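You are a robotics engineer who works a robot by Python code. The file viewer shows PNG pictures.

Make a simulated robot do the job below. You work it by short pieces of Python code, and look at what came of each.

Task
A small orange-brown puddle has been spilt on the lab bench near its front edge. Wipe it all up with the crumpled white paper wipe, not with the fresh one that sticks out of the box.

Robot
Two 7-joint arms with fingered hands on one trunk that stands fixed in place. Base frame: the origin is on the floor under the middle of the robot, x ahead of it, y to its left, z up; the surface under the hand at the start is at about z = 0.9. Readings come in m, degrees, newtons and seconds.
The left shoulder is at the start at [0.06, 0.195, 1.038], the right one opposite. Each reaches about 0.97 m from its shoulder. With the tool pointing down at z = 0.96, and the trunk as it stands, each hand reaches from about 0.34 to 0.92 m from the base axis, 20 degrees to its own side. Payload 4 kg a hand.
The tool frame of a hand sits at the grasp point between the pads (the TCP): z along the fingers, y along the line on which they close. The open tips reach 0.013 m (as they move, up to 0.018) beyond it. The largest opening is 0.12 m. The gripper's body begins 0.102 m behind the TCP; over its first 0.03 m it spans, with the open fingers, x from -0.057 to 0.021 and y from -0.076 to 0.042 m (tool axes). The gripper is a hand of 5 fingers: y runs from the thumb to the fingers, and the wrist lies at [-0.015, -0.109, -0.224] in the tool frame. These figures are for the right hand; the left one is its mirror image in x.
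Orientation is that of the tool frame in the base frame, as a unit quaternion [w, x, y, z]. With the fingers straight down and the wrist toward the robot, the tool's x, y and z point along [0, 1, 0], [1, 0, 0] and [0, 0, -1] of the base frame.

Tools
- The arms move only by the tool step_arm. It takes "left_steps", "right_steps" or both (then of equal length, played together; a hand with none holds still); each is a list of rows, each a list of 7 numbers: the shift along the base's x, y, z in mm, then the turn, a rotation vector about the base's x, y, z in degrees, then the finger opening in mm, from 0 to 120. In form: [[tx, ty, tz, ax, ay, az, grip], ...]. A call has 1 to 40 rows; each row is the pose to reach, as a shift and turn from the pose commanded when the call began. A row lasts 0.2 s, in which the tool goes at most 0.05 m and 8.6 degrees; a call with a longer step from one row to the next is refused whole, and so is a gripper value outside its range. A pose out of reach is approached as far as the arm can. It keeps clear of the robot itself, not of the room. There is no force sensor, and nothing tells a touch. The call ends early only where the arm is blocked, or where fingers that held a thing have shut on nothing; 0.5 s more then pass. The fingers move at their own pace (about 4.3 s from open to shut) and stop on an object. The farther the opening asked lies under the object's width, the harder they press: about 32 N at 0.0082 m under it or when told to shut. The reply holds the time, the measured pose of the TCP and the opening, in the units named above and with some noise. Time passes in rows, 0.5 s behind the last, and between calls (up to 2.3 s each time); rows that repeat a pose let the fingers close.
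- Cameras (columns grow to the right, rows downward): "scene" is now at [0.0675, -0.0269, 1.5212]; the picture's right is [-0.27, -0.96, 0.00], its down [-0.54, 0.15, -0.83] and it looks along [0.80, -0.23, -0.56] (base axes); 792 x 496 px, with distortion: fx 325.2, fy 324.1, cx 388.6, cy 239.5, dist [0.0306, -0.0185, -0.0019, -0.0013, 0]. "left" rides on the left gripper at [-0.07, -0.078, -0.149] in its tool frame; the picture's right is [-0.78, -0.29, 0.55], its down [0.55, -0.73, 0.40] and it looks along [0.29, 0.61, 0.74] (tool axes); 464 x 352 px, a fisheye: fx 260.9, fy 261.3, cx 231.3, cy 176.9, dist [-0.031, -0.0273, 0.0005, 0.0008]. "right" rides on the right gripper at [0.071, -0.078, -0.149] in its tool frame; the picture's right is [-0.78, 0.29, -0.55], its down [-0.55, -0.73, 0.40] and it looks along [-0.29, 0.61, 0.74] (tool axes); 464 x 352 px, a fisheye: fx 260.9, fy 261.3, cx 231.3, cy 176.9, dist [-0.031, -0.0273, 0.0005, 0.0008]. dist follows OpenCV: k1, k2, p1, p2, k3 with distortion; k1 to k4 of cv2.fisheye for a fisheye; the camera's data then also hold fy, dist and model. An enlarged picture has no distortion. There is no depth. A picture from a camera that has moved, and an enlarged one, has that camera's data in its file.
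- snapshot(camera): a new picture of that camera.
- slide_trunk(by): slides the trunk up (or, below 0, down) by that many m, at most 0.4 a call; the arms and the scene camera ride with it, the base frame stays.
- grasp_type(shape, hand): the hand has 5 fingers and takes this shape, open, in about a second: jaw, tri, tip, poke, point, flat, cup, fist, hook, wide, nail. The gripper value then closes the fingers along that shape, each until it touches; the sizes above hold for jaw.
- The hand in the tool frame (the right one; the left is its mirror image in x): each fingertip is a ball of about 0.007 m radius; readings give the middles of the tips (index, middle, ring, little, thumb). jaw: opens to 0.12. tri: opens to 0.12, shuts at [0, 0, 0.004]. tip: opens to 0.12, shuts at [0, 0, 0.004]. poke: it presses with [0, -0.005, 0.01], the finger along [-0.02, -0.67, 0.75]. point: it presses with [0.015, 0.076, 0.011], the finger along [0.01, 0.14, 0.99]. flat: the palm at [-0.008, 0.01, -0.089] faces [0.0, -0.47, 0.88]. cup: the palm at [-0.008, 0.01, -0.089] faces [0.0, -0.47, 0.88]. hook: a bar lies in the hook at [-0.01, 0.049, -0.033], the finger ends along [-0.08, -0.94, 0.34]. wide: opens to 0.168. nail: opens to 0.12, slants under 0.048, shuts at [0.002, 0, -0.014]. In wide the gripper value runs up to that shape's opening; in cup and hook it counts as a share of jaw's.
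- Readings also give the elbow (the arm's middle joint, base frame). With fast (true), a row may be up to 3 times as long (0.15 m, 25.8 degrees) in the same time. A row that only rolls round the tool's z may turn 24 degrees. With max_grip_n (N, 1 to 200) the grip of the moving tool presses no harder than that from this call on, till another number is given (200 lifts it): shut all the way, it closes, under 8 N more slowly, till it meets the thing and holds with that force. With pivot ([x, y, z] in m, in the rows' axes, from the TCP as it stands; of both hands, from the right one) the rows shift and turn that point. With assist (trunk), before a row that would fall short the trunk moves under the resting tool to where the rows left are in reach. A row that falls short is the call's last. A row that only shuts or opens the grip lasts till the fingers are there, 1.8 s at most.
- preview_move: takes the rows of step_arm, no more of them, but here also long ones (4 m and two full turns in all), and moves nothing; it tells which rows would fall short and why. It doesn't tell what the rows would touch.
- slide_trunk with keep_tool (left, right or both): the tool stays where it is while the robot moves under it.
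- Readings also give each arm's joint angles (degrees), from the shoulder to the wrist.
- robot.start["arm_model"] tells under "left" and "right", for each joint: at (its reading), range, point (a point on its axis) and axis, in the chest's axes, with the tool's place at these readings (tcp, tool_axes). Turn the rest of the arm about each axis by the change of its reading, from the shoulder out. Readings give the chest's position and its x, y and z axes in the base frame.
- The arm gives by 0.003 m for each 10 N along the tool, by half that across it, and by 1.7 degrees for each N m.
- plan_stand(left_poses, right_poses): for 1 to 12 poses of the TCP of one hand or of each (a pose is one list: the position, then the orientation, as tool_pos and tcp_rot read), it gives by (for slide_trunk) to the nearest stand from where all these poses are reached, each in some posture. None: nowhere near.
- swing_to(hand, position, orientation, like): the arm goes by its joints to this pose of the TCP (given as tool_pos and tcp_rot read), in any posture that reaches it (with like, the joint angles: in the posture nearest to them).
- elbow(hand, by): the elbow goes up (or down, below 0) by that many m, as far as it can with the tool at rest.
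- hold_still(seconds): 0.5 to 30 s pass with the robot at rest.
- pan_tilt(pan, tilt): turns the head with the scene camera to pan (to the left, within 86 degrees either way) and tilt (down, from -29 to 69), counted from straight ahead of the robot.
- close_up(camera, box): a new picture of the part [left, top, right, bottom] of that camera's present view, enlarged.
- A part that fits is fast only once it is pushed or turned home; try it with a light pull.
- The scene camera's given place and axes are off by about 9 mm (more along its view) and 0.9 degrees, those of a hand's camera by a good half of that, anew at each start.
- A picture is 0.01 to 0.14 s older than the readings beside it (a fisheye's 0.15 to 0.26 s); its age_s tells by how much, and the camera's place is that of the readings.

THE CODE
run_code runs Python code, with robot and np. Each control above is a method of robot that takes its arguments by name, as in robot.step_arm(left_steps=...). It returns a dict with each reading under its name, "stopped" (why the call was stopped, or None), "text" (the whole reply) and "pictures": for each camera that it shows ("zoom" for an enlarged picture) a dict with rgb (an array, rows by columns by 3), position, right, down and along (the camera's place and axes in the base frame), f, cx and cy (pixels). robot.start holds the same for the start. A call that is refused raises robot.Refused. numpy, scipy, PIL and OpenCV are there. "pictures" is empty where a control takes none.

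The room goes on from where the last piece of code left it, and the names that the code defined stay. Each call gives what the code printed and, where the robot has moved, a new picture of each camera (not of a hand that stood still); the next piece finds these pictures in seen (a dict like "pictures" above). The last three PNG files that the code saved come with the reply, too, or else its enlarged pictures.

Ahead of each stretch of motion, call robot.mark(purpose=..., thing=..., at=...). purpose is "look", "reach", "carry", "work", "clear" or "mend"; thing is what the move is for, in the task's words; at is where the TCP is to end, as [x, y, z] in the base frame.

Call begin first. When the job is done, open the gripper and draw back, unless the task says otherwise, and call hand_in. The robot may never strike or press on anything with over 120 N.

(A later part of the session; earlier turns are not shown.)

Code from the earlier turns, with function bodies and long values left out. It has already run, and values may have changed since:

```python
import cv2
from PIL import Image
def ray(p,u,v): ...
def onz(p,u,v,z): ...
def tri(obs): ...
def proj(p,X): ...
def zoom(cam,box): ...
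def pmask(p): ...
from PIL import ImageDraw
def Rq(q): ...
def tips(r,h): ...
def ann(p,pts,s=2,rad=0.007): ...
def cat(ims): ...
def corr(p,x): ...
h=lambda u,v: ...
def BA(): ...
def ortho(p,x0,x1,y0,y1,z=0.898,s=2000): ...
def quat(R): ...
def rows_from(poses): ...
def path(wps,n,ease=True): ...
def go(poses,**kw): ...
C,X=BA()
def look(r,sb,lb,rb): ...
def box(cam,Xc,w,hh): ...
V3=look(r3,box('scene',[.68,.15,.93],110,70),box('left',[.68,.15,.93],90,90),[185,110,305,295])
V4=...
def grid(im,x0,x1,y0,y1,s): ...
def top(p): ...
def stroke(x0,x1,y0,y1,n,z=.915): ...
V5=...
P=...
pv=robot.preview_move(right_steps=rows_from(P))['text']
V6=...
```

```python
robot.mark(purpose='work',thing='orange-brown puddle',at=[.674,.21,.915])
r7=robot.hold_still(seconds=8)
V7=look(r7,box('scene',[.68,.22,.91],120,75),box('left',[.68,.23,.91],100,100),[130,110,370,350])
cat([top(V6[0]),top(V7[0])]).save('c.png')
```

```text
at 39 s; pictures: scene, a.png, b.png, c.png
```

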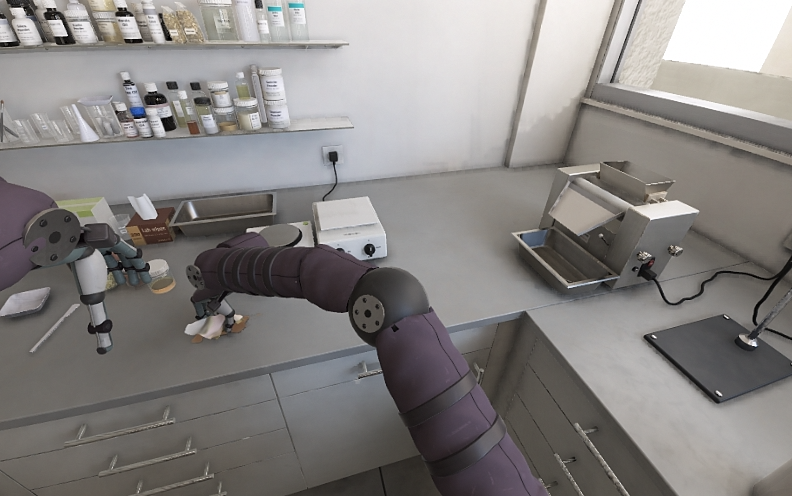

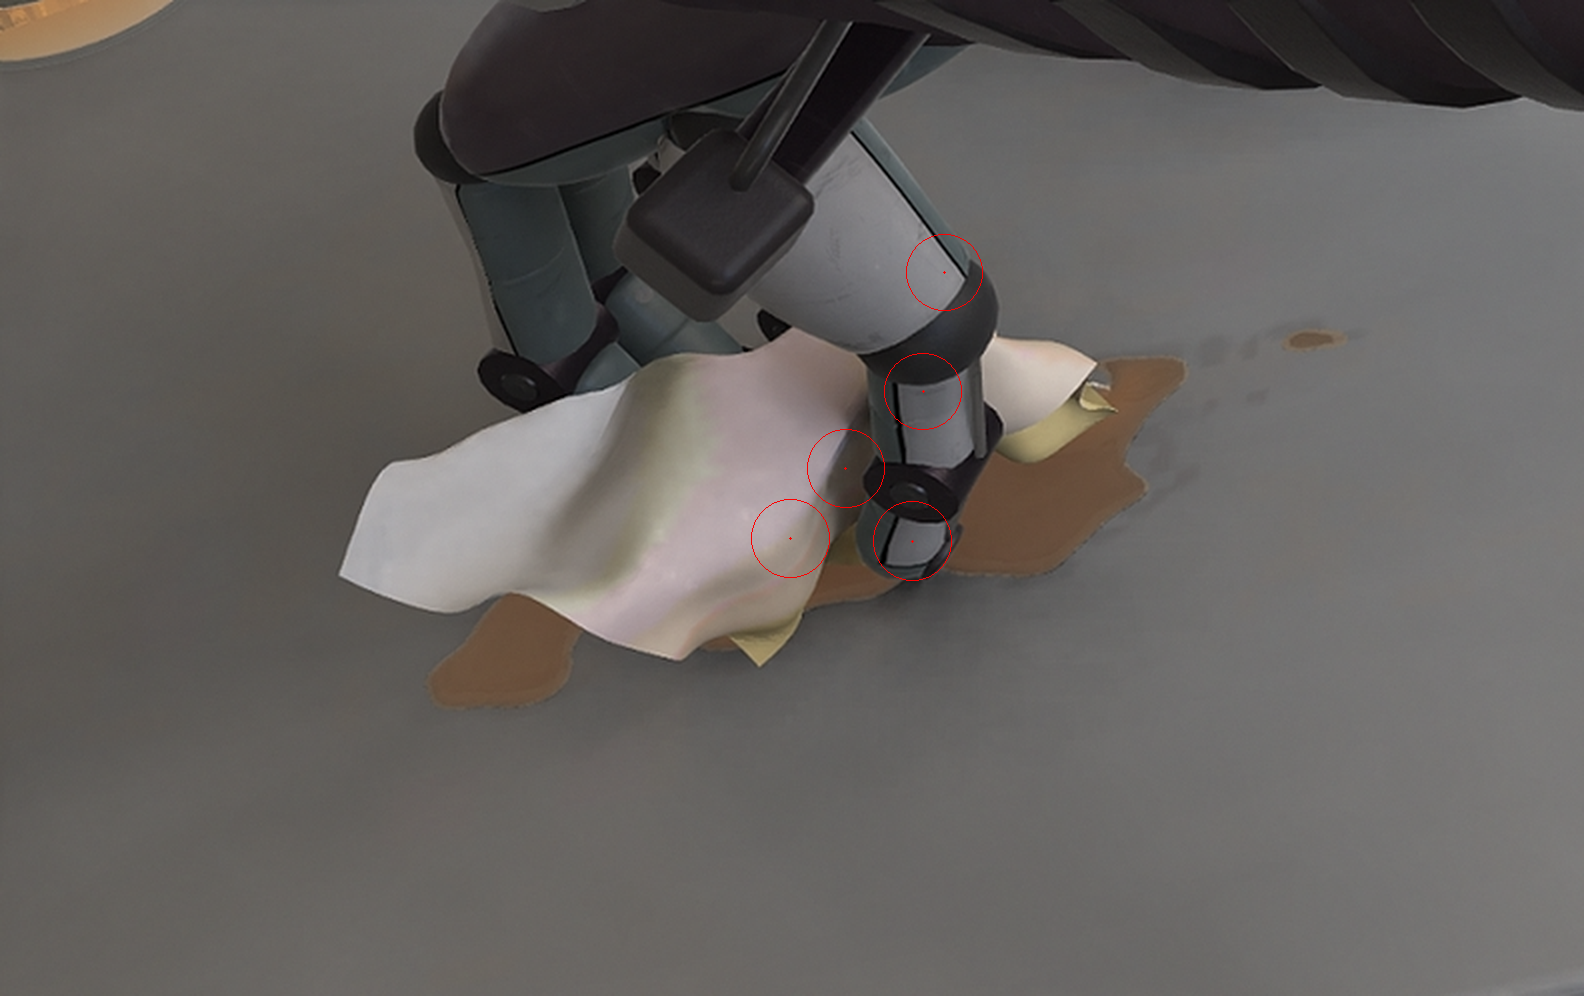

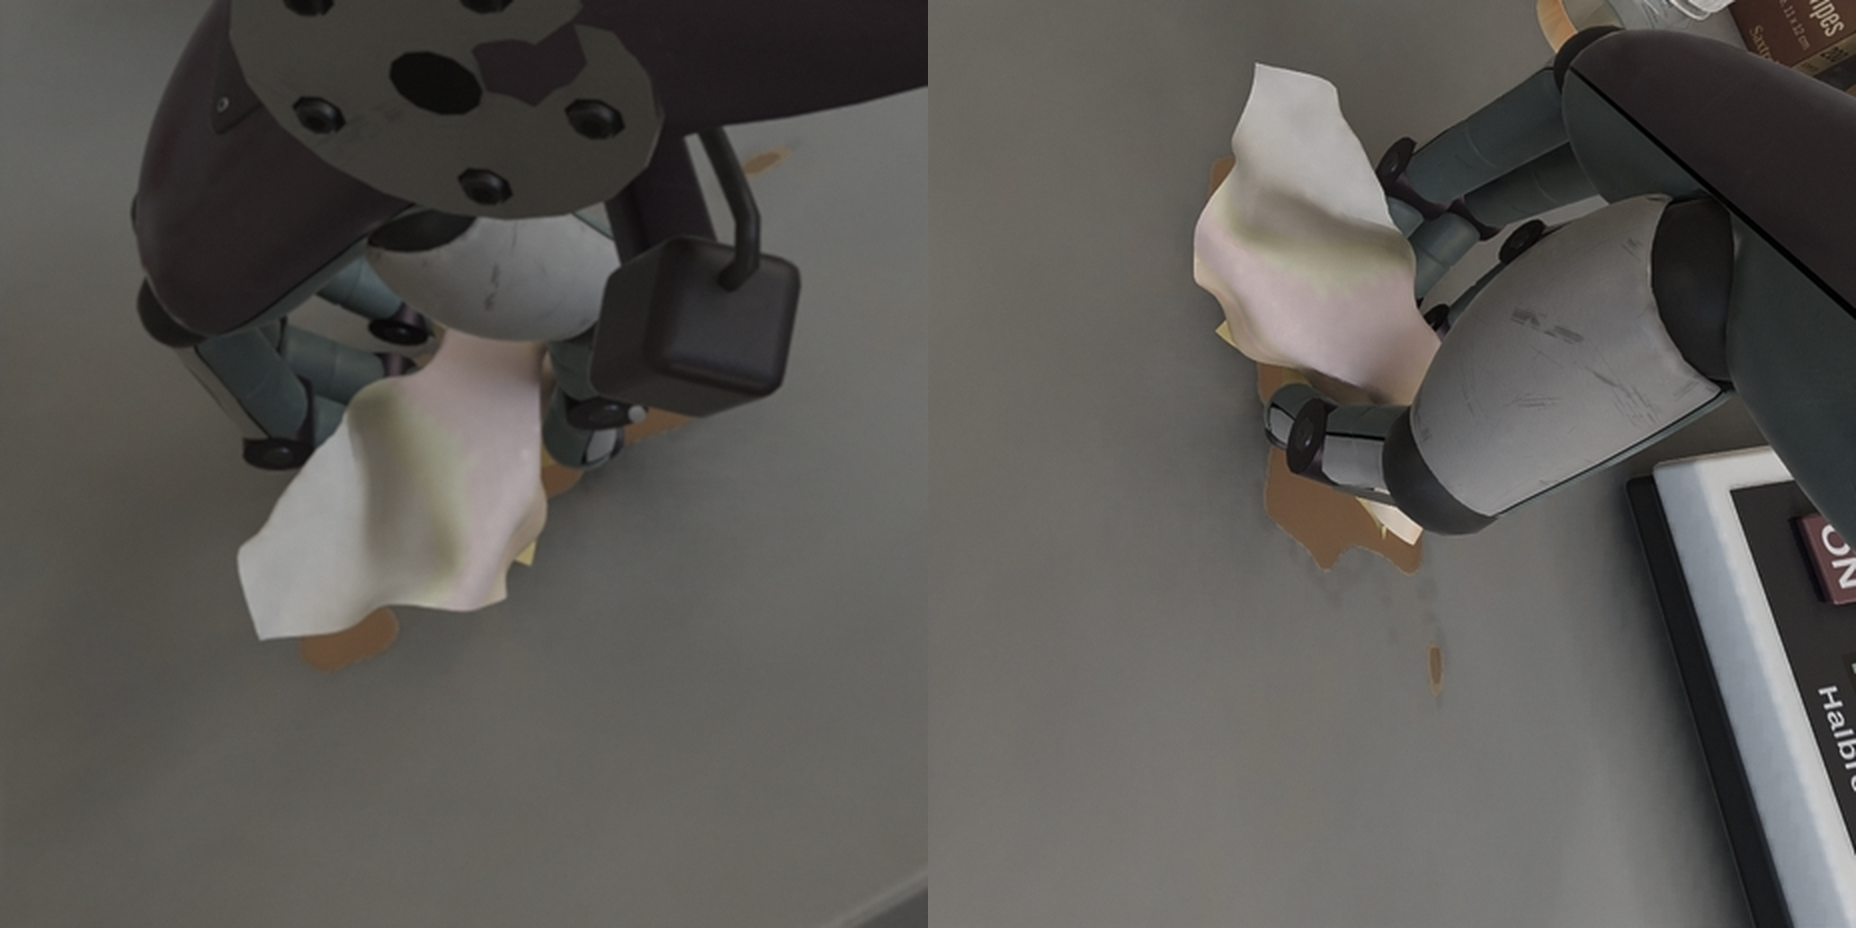

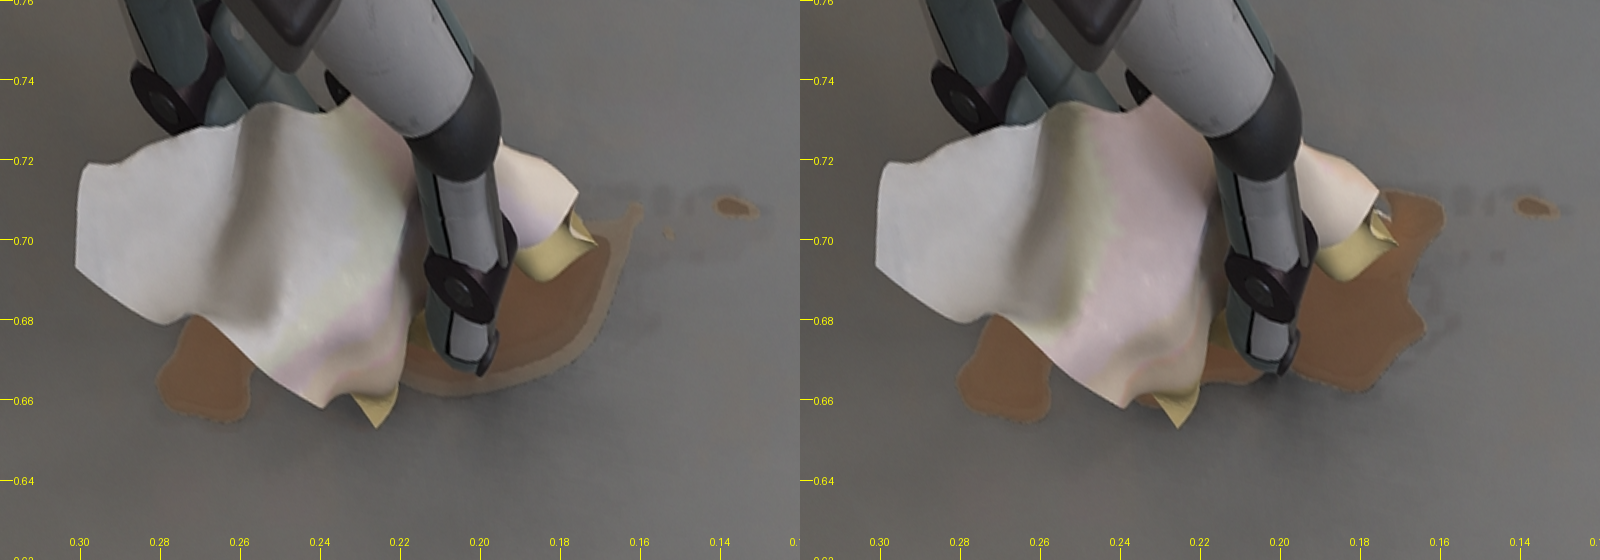

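```python
def run(P,**kw):
    P=list(P);r=None
    for i in range(0,len(P),40):
        Q=P[i:i+40]
        pv=robot.preview_move(right_steps=rows_from(Q))['text']
        if 'every row is in reach' not in pv: print(pv);return r
        r=go(Q,**kw)
        if r['stopped']: break
    return r
robot.mark(purpose='work',thing='orange-brown puddle',at=[.675,.165,.9145])
P=stroke(.674,.682,.21,.168,10,.9145)+stroke(.682,.668,.168,.272,24,.9145)+stroke(.668,.675,.272,.165,24,.9145)
r8=run(P)
V8=look(r8,box('scene',[.68,.22,.91],120,75),box('left',[.68,.23,.91],100,100),[130,80,370,320])
cat([top(V8[0]),top(V8[1])]).save('c.png')
```

```text
{'stopped': None, 't': 48.1, 'right_tool_pos': [0.6728, 0.2497, 0.9151], 'right_tcp_rot': [-0.001, 0.258, 0.966, -0.001], 'right_grip_width': 0.0077, 'right_shape': 'jaw', 'right_fingertips': [[0.0056, 0.0105, 0.0038], [-0.0112, 0.0122, 0.0046], [-0.027, 0.0062, -0.0004], [-0.0423, 0.0085, -0.0152], [0.0002, -0.0103, 0.0044]], 'right_joint angles': [-25.4, 65.5, 24.6, 58.5, -33.6, 40.0, -8.8], 'right_elbow': [0.3553, -0.086, 1.1973], "right joints allow a turn about the tool's z of": [40.0, -30.0], 'chest position': [0.0022, 0.0015, 1.0387]}
{'stopped': None, 't': 52.0, 'right_tool_pos': [0.674, 0.1643, 0.9164], 'right_tcp_rot': [-0.002, 0.257, 0.966, -0.001], 'right_grip_width': 0.0077, 'right_shape': 'jaw', 'right_fingertips': [[0.0056, 0.0105, 0.0038], [-0.0112, 0.0122, 0.0046], [-0.027, 0.0062, -0.0004], [-0.0423, 0.0085, -0.0152], [0.0002, -0.0103, 0.0044]], 'right_joint angles': [-17.2, 55.6, 24.3, 73.2, -30.3, 35.0, -13.5], 'right_elbow': [0.3505, -0.1527, 1.2347], "right joints allow a turn about the tool's z of": [90.0, -50.0], 'chest position': [0.0022, 0.0013, 1.0387]}
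at 52 s; pictures: scene, right, a.png, b.png, c.png
```

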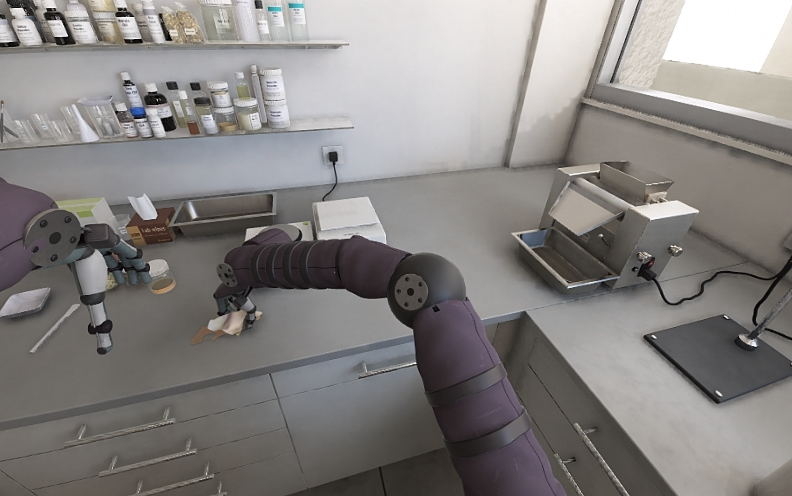

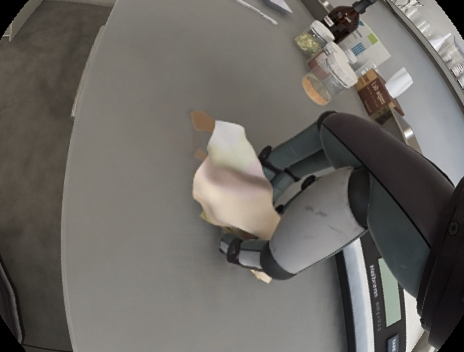

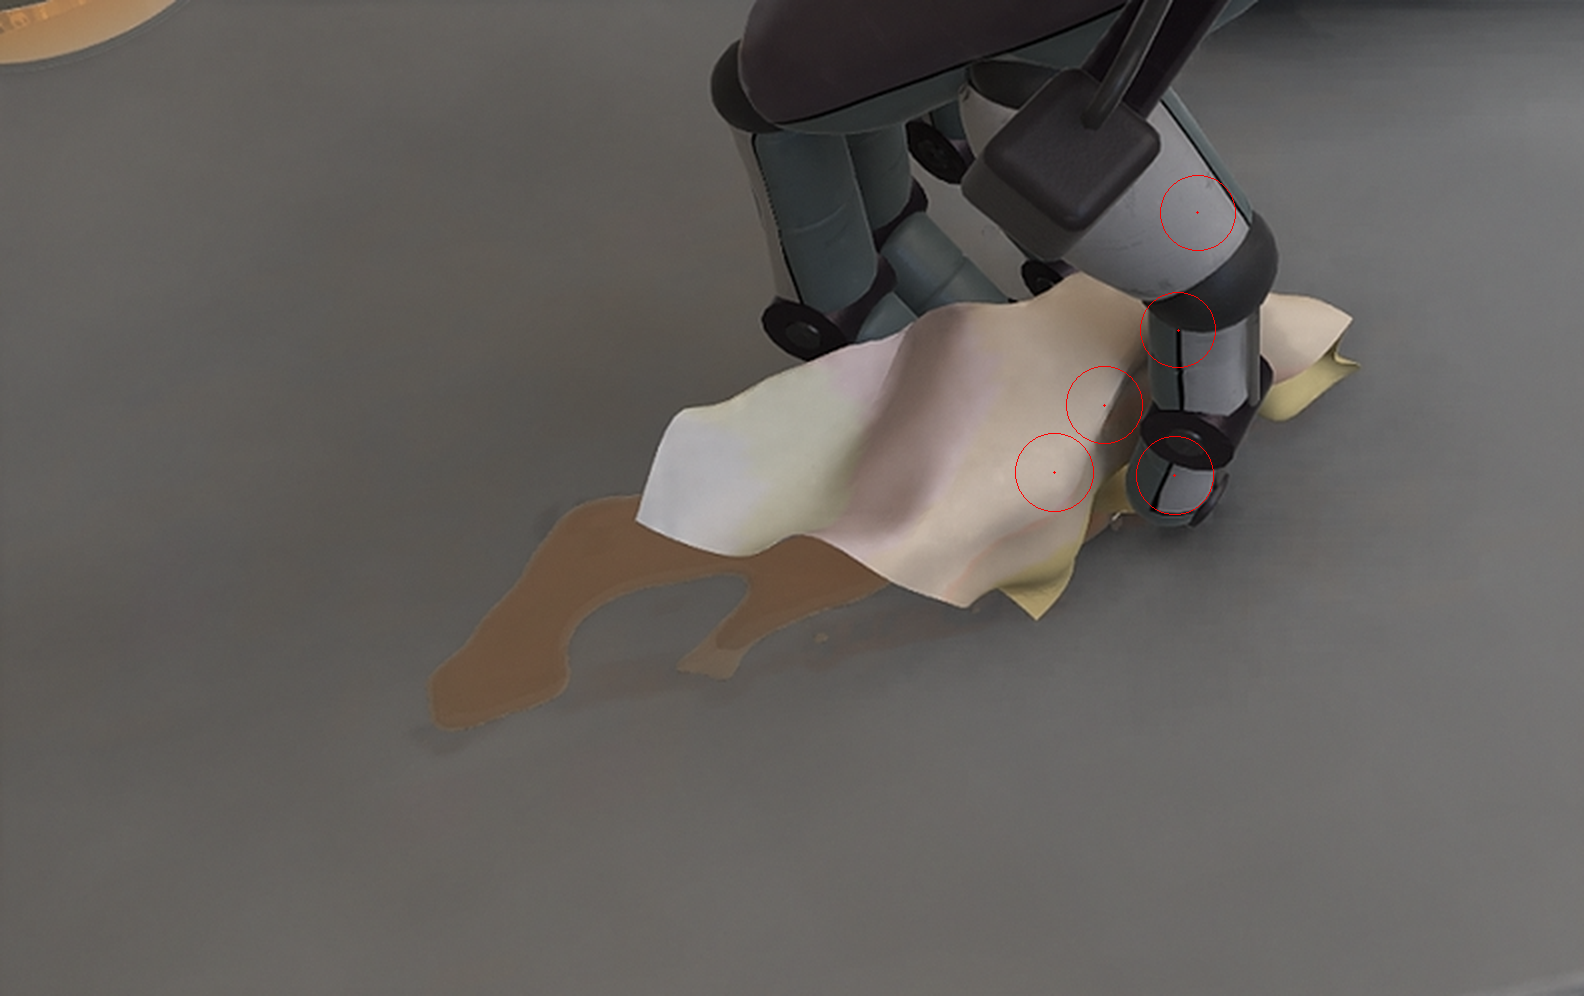

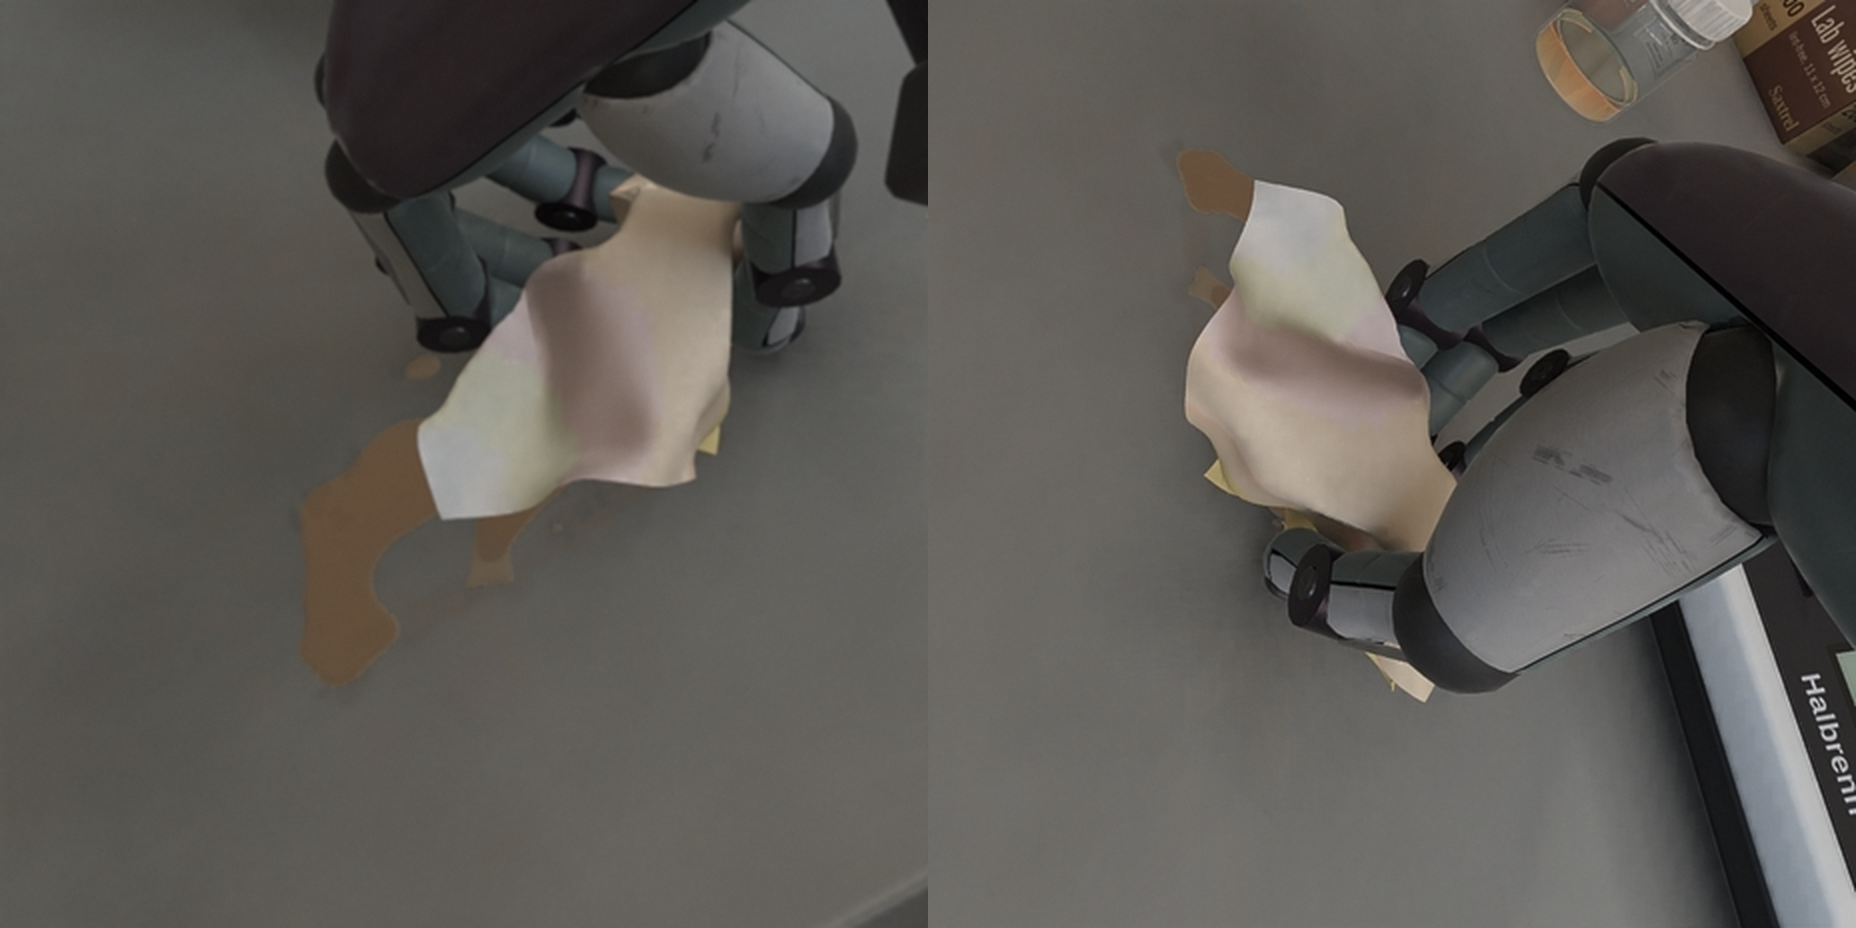

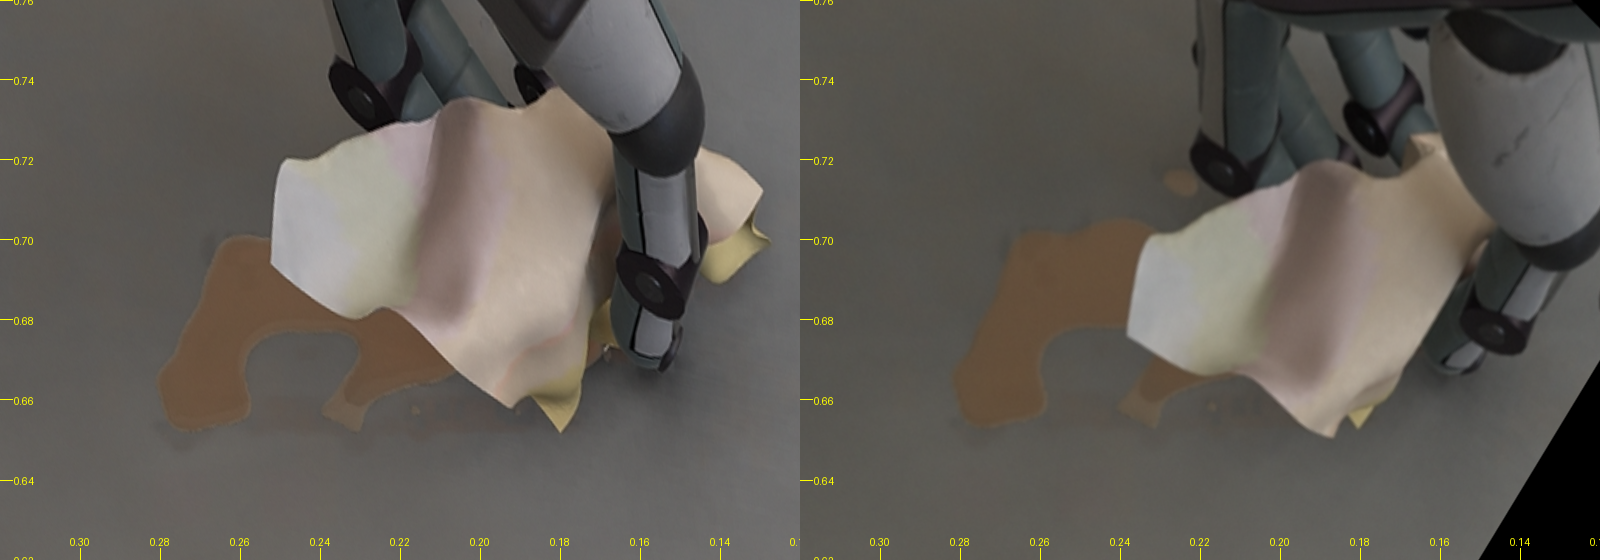

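```python
def chroma(p):
    a=np.array(ortho(p,.63,.73,.12,.30,.9,4000)).astype(float)+1
    a=cv2.GaussianBlur(a,(0,0),1.0)
    v=np.log(a[...,0]/a[...,1])
    im=cv2.applyColorMap(np.clip(v/0.55*255,0,255).astype(np.uint8),cv2.COLORMAP_TURBO)[...,::-1]
    return im
ims=[chroma(V[0]) for V in (V3,V4,V5,V6,V7,V8)]
Image.fromarray(np.vstack([np.hstack(ims[i:i+2]) for i in (0,2,4)])).save('a.png')
def col(p,x,y):
    u,v=proj(p,[x,y,.9]).round().astype(int);return p['rgb'][v-2:v+3,u-2:u+3].reshape(-1,3).mean(0).round()
for n,V,pt in (('3',V3,(.685,.215)),('4',V4,(.685,.2)),('5',V5,(.685,.2)),('5b',V5,(.675,.25)),('6',V6,(.665,.27)),('7',V7,(.678,.18)),('8',V8,(.665,.27)),('8',V8,(.69,.26)),('8',V8,(.675,.22))):
    print(n,col(V[0],*pt),col(V[0],.642,pt[1]))
```

```text
3 [139.  93.  57.] [103. 100.  98.]
4 [127.  93.  67.] [116. 115. 114.]
5 [116.  87.  66.] [111. 110. 109.]
5b [108.  79.  58.] [107. 103. 101.]
6 [103.  79.  61.] [100.  95.  93.]
7 [102.  77.  59.] [102. 101. 100.]
8 [106.  82.  63.] [101.  97.  94.]
8 [104.  81.  61.] [100.  96.  92.]
8 [103.  77.  58.] [96. 93. 90.]
at 52 s; pictures: a.png
```

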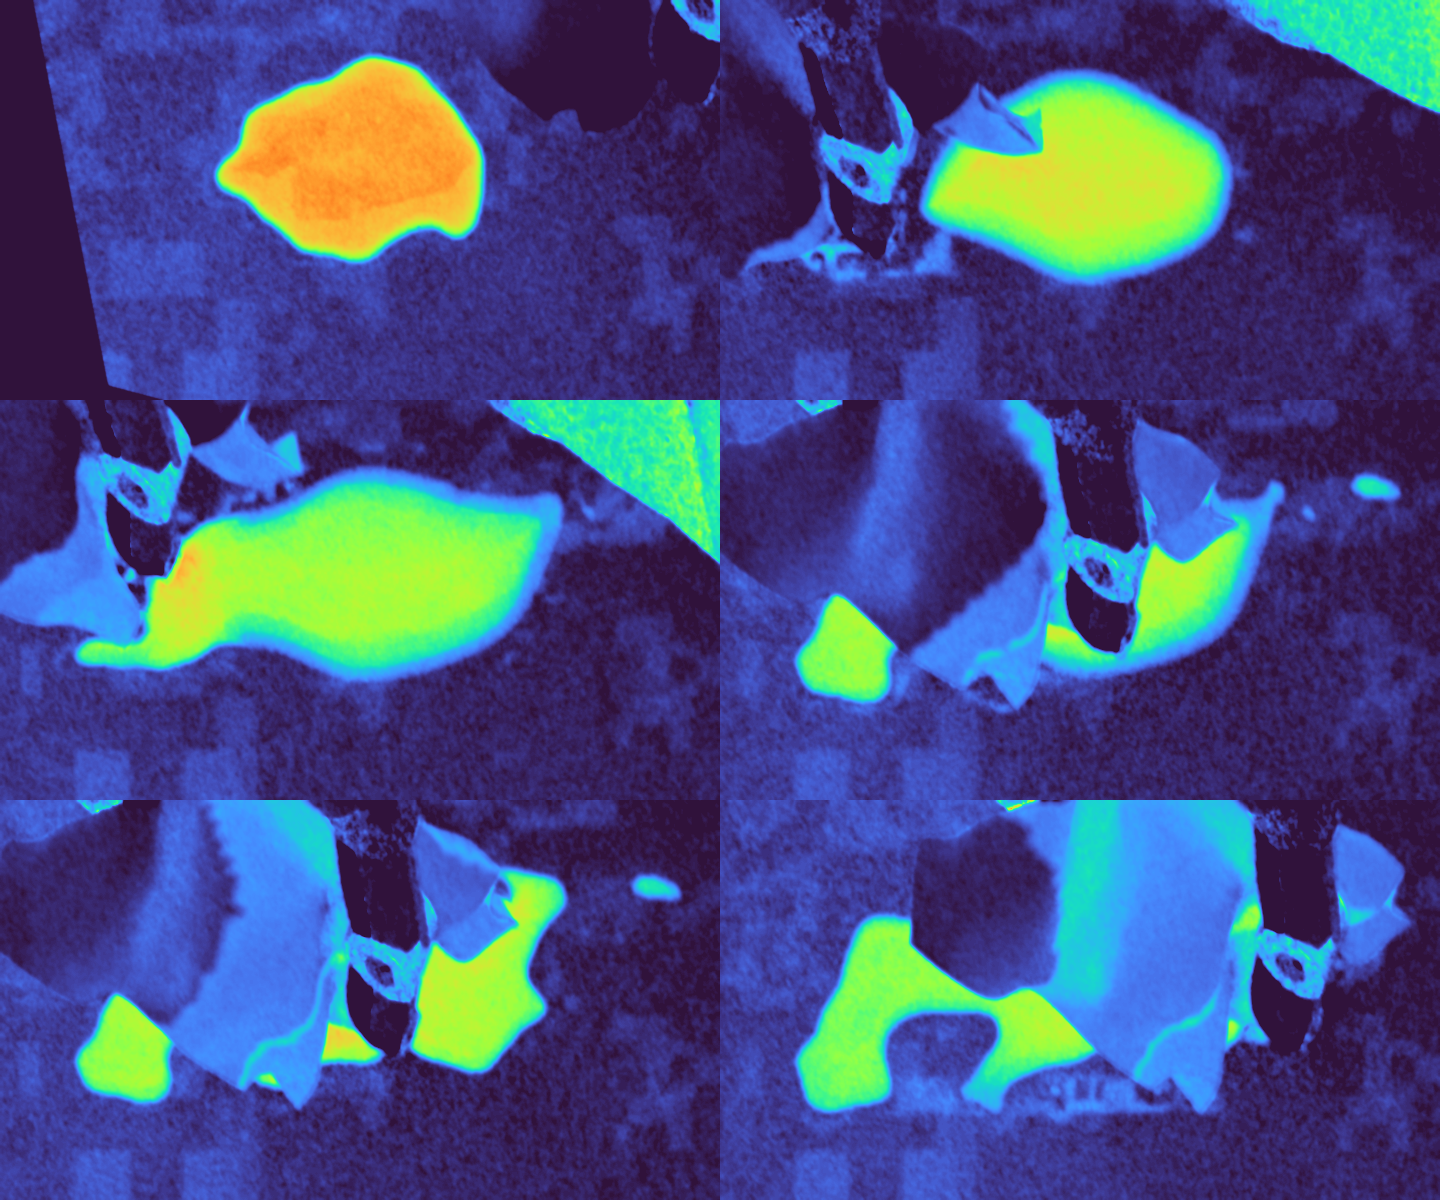

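```python
P=path([[.675,.175,.938,60,13],[.674,.235,.945,60,13],[.673,.296,.938,60,13],[.673,.302,.9145,60,13]],10)
t=np.arange(1,11)/8;e=(1-np.cos(np.pi*np.clip(t,0,1)))/2
Lr=[[-20*s,120*s,0,0,0,0,120] for s in e]
pv=robot.preview_move(right_steps=rows_from(P),left_steps=Lr)['text'];print(pv)
if 'every row is in reach' in pv:
    robot.mark(purpose='work',thing='orange-brown puddle',at=[.673,.302,.9145])
    r9=go(P,left_steps=Lr)
    L0=r9['pictures']['left']
    V9=look(r9,box('scene',[.68,.24,.91],120,75),box('left',[.68,.25,.91],110,110),[130,110,370,350])
    cat([top(V9[0]),top(V9[2])]).save('c.png')
```

```text
every row is in reach
left fingertips at the last pose, as now bent (base frame): [[0.532, 0.358, 1.173], [0.532, 0.375, 1.173], [0.533, 0.392, 1.178], [0.534, 0.407, 1.196], [0.398, 0.364, 1.176]]
right fingertips at the last pose, as now bent (base frame): [[0.672, 0.314, 0.912], [0.687, 0.306, 0.911], [0.698, 0.294, 0.916], [0.712, 0.288, 0.931], [0.666, 0.293, 0.912]]
{'stopped': None, 't': 55.3, 'right_tool_pos': [0.6718, 0.3003, 0.9149], 'right_tcp_rot': [0.003, 0.257, 0.966, 0.001], 'right_grip_width': 0.0077, 'right_shape': 'jaw', 'right_fingertips': [[0.0056, 0.0105, 0.0038], [-0.0112, 0.0122, 0.0046], [-0.027, 0.0062, -0.0004], [-0.0423, 0.0085, -0.0152], [0.0002, -0.0103, 0.0044]], 'right_joint angles': [-31.0, 73.4, 25.6, 45.0, -34.8, 44.7, -8.4], 'right_elbow': [0.3482, -0.0372, 1.1681], "right joints allow a turn about the tool's z of": [70.0, -10.0], 'chest position': [0.0018, 0.0012, 1.037]}
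Traceback (most recent call last):
  File "code21", line 9, in <module>
    L0=r9['pictures']['left']
       ~~~~~~~~~~~~~~^^^^^^^^
KeyError: 'left'
at 55 s; pictures: scene, right, left
```

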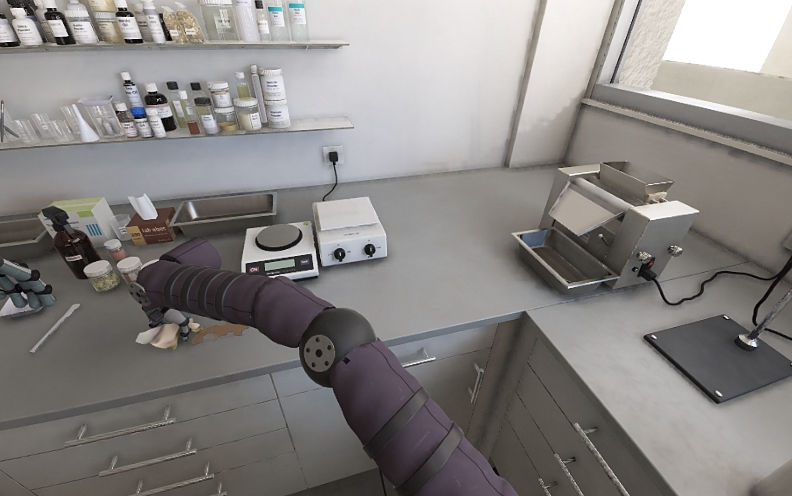

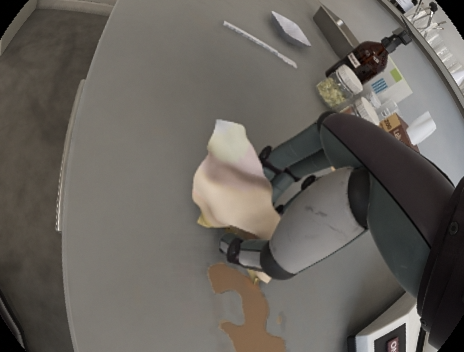

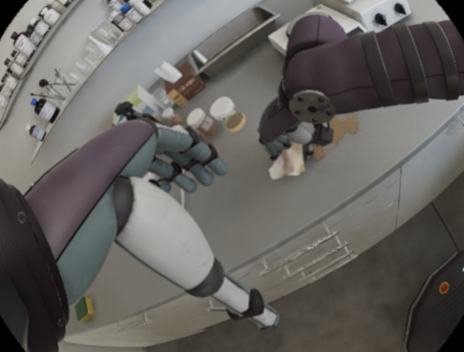

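```python
L0=seen['left']
V9=look(r9,box('scene',[.68,.24,.91],130,81),box('left',[.68,.25,.91],110,110),[130,110,370,350])
cat([top(V9[0]),top(V9[1])]).save('b.png')
```

```text
at 55 s; pictures: a.png, b.png
```

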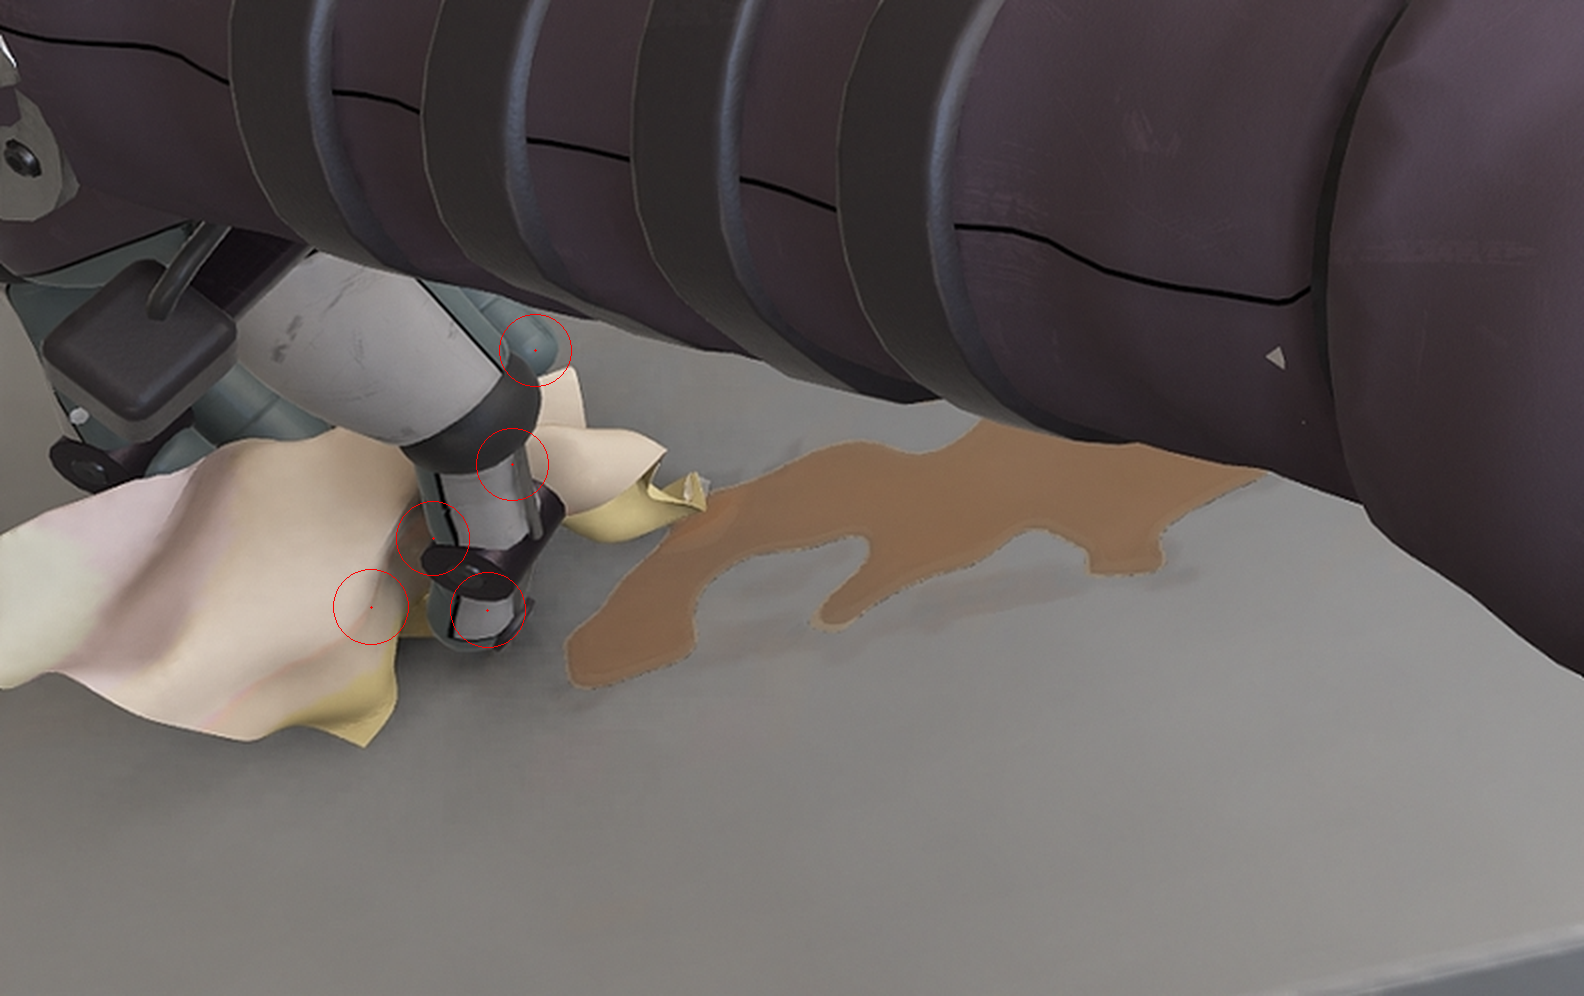

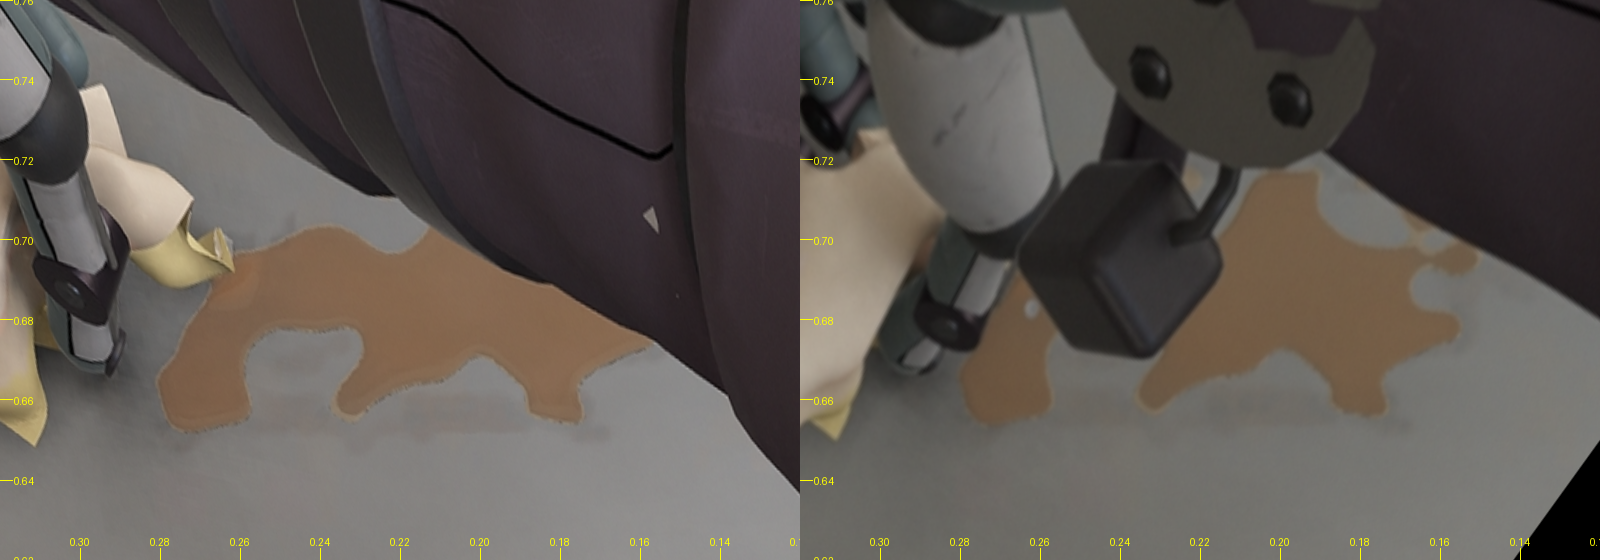

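```python
robot.mark(purpose='work',thing='orange-brown puddle',at=[.68,.13,.914])
P=[[.671+.004*s,.302-.067*s,.914,60,13] for s in np.arange(1,41)/40]
r=run(P)
P=[[.675+.004*s,.235-.055*s,.914,60,13] for s in np.arange(1,34)/33]
P+=[[.679,.178,.926,60,13],[.679,.17,.938,60,13],[.68,.154,.942,60,13],[.68,.138,.938,60,13],[.68,.131,.926,60,13],[.68,.13,.914,60,13]]
r10=run(P)
V10=look(r10,box('scene',[.68,.2,.91],130,81),box('left',[.68,.21,.91],90,90),[130,80,370,320])
cat([top(V10[0]),top(V10[1])]).save('b.png')
```

```text
{'stopped': None, 't': 63.7, 'right_tool_pos': [0.6726, 0.2342, 0.9151], 'right_tcp_rot': [0.002, 0.257, 0.966, 0.001], 'right_grip_width': 0.0077, 'right_shape': 'jaw', 'right_fingertips': [[0.0056, 0.0105, 0.0038], [-0.0112, 0.0122, 0.0046], [-0.027, 0.0062, -0.0004], [-0.0423, 0.0085, -0.0152], [0.0002, -0.0103, 0.0044]], 'right_joint angles': [-24.6, 63.1, 23.0, 62.2, -31.6, 37.8, -9.9], 'right_elbow': [0.3525, -0.0951, 1.211], "right joints allow a turn about the tool's z of": [100.0, -30.0], 'chest position': [0.0019, 0.0009, 1.037]}
{'stopped': None, 't': 71.9, 'right_tool_pos': [0.6789, 0.1303, 0.9147], 'right_tcp_rot': [-0.003, 0.259, 0.966, 0.001], 'right_grip_width': 0.0077, 'right_shape': 'jaw', 'right_fingertips': [[0.0056, 0.0105, 0.0038], [-0.0112, 0.0122, 0.0046], [-0.027, 0.0062, -0.0004], [-0.0423, 0.0085, -0.0152], [0.0002, -0.0103, 0.0044]], 'right_joint angles': [-13.1, 53.5, 25.7, 75.5, -29.2, 35.0, -16.7], 'right_elbow': [0.3512, -0.1783, 1.235], "right joints allow a turn about the tool's z of": [130.0, -50.0], 'chest position': [0.0017, 0.0003, 1.0364]}
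at 72 s; pictures: scene, right, a.png, b.png
```

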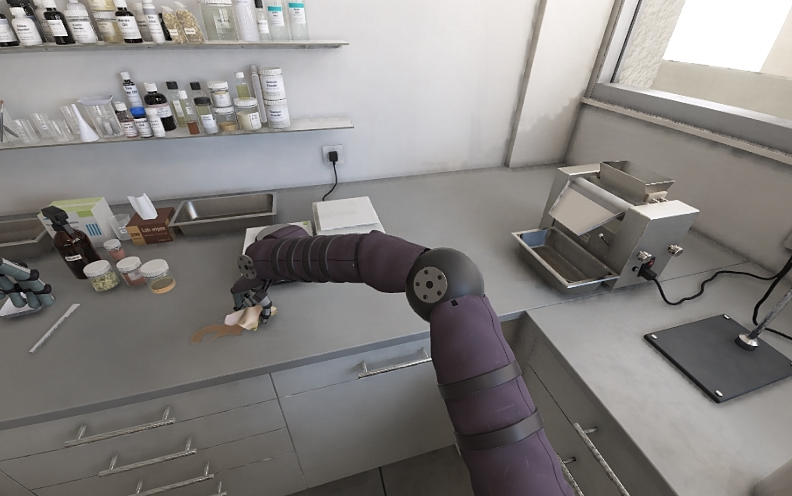

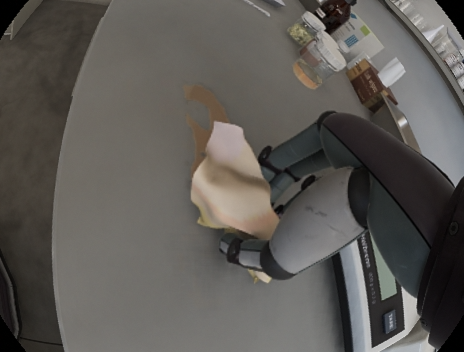

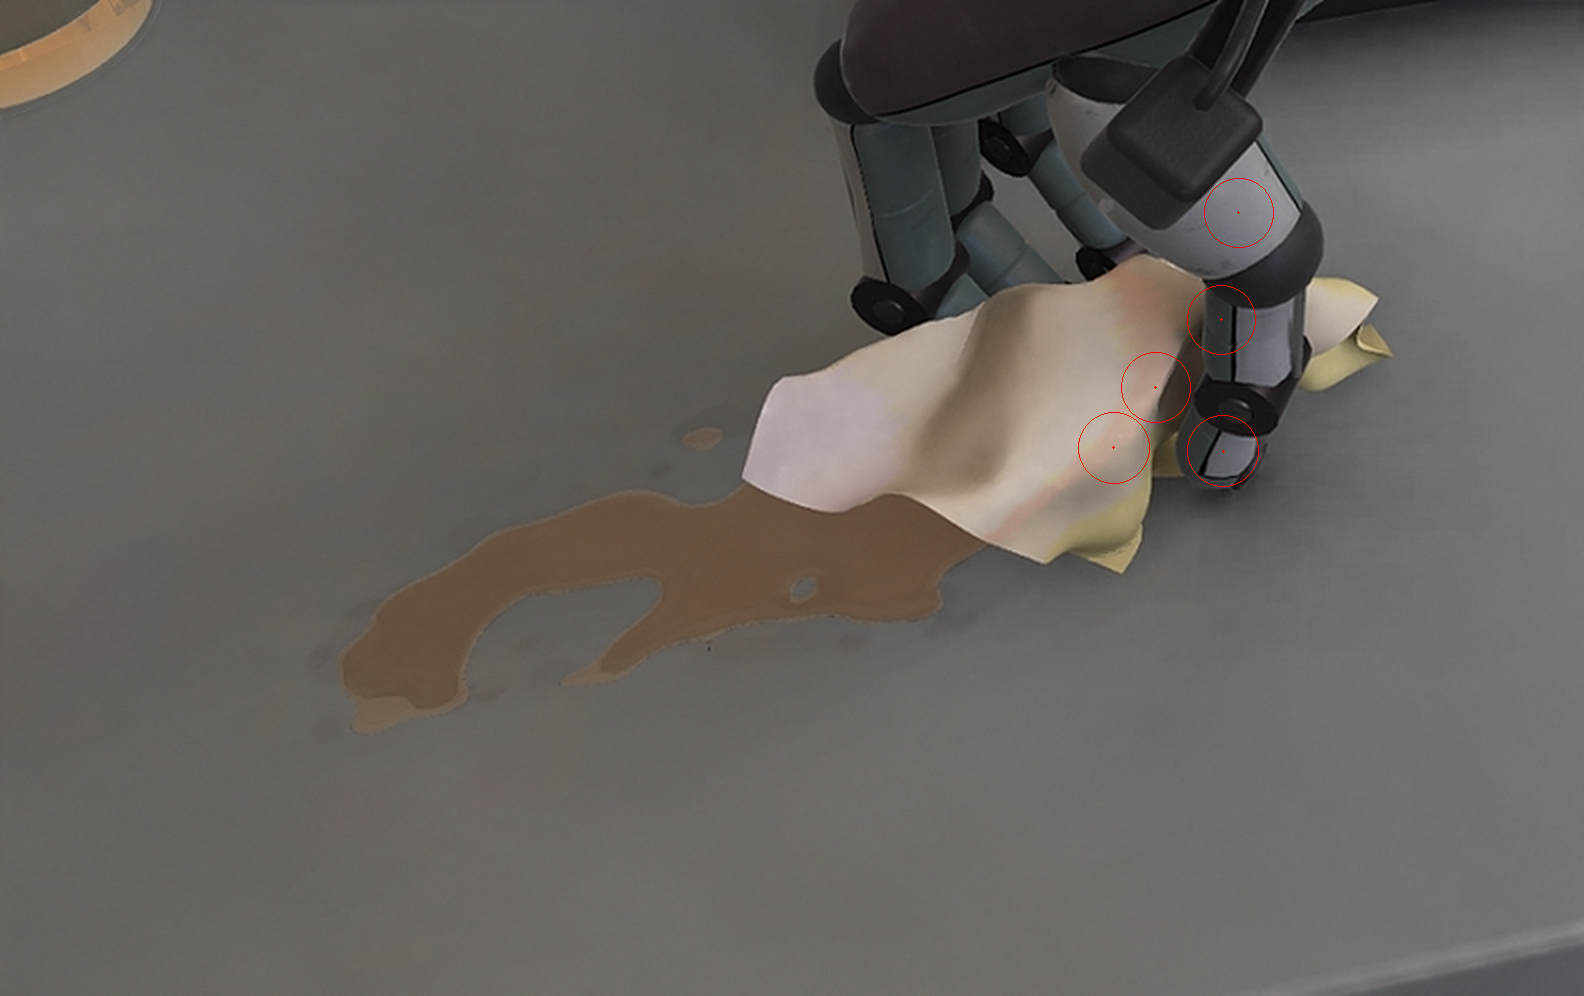

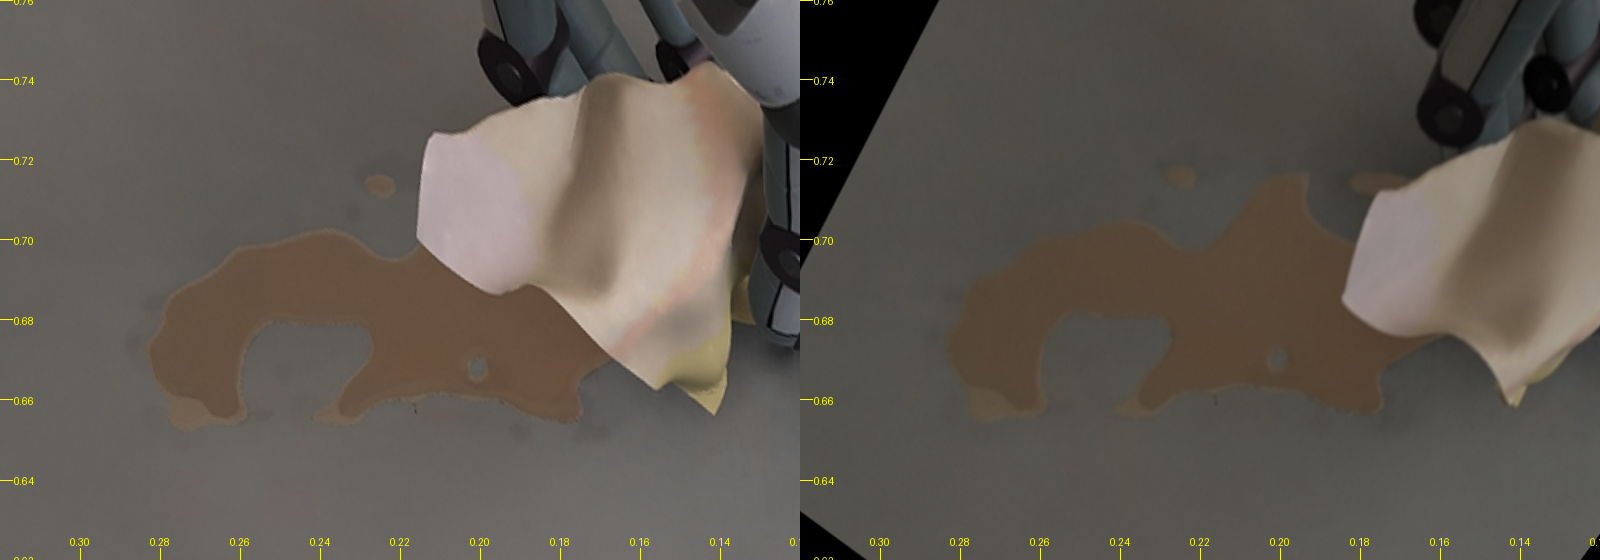

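```python
for n,V in (('8',V8),('10',V10)):
    for pt in ((.668,.27),(.69,.26),(.675,.22)):
        a_,b_=col(V[0],*pt),col(V[0],.642,pt[1]);print(n,pt,a_,b_,(np.log(a_/b_)-np.log(a_/b_)[0]).round(3))
for n,V,pt in (('3',V3,(.685,.215)),('4',V4,(.685,.2)),('5',V5,(.685,.2)),('10thin',V10,(.657,.273))):
    a_,b_=col(V[0],*pt),col(V[0],.642,pt[1]);print(n,pt,a_,b_,(np.log(a_/b_)-np.log(a_/b_)[0]).round(3))
za=zoom('left',box('left',[.685,.135,.915],48,48));zb=zoom('right',[190,190,300,300]);zc=zoom('scene',box('scene',[.68,.13,.912],56,35))
cat([ann(corr(za,C[2]),tips(r10,'right')),ann(corr(zb,C[1]),tips(r10,'right'))]).save('a.png');ann(zc,[]).save('b.png')
Image.fromarray(np.hstack([chroma(V8[0]),chroma(V10[0])])).save('c.png')
```

```text
8 (0.668, 0.27) [105.  81.  62.] [101.  97.  94.] [ 0.    -0.219 -0.455]
8 (0.69, 0.26) [104.  81.  61.] [100.  96.  92.] [ 0.    -0.209 -0.45 ]
8 (0.675, 0.22) [103.  77.  58.] [96. 93. 90.] [ 0.    -0.259 -0.51 ]
10 (0.668, 0.27) [102.  81.  64.] [105. 100.  97.] [ 0.    -0.182 -0.387]
10 (0.69, 0.26) [99. 79. 63.] [106. 102.  99.] [ 0.    -0.187 -0.384]
10 (0.675, 0.22) [104.  81.  62.] [103.  99.  96.] [ 0.    -0.21  -0.447]
3 (0.685, 0.215) [139.  93.  57.] [103. 100.  98.] [ 0.    -0.372 -0.842]
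4 (0.685, 0.2) [127.  93.  67.] [116. 115. 114.] [ 0.    -0.303 -0.622]
5 (0.685, 0.2) [116.  87.  66.] [111. 110. 109.] [ 0.    -0.279 -0.546]
10thin (0.657, 0.273) [113.  96.  79.] [105. 100.  97.] [ 0.    -0.114 -0.279]
at 72 s; pictures: a.png, b.png, c.png
```

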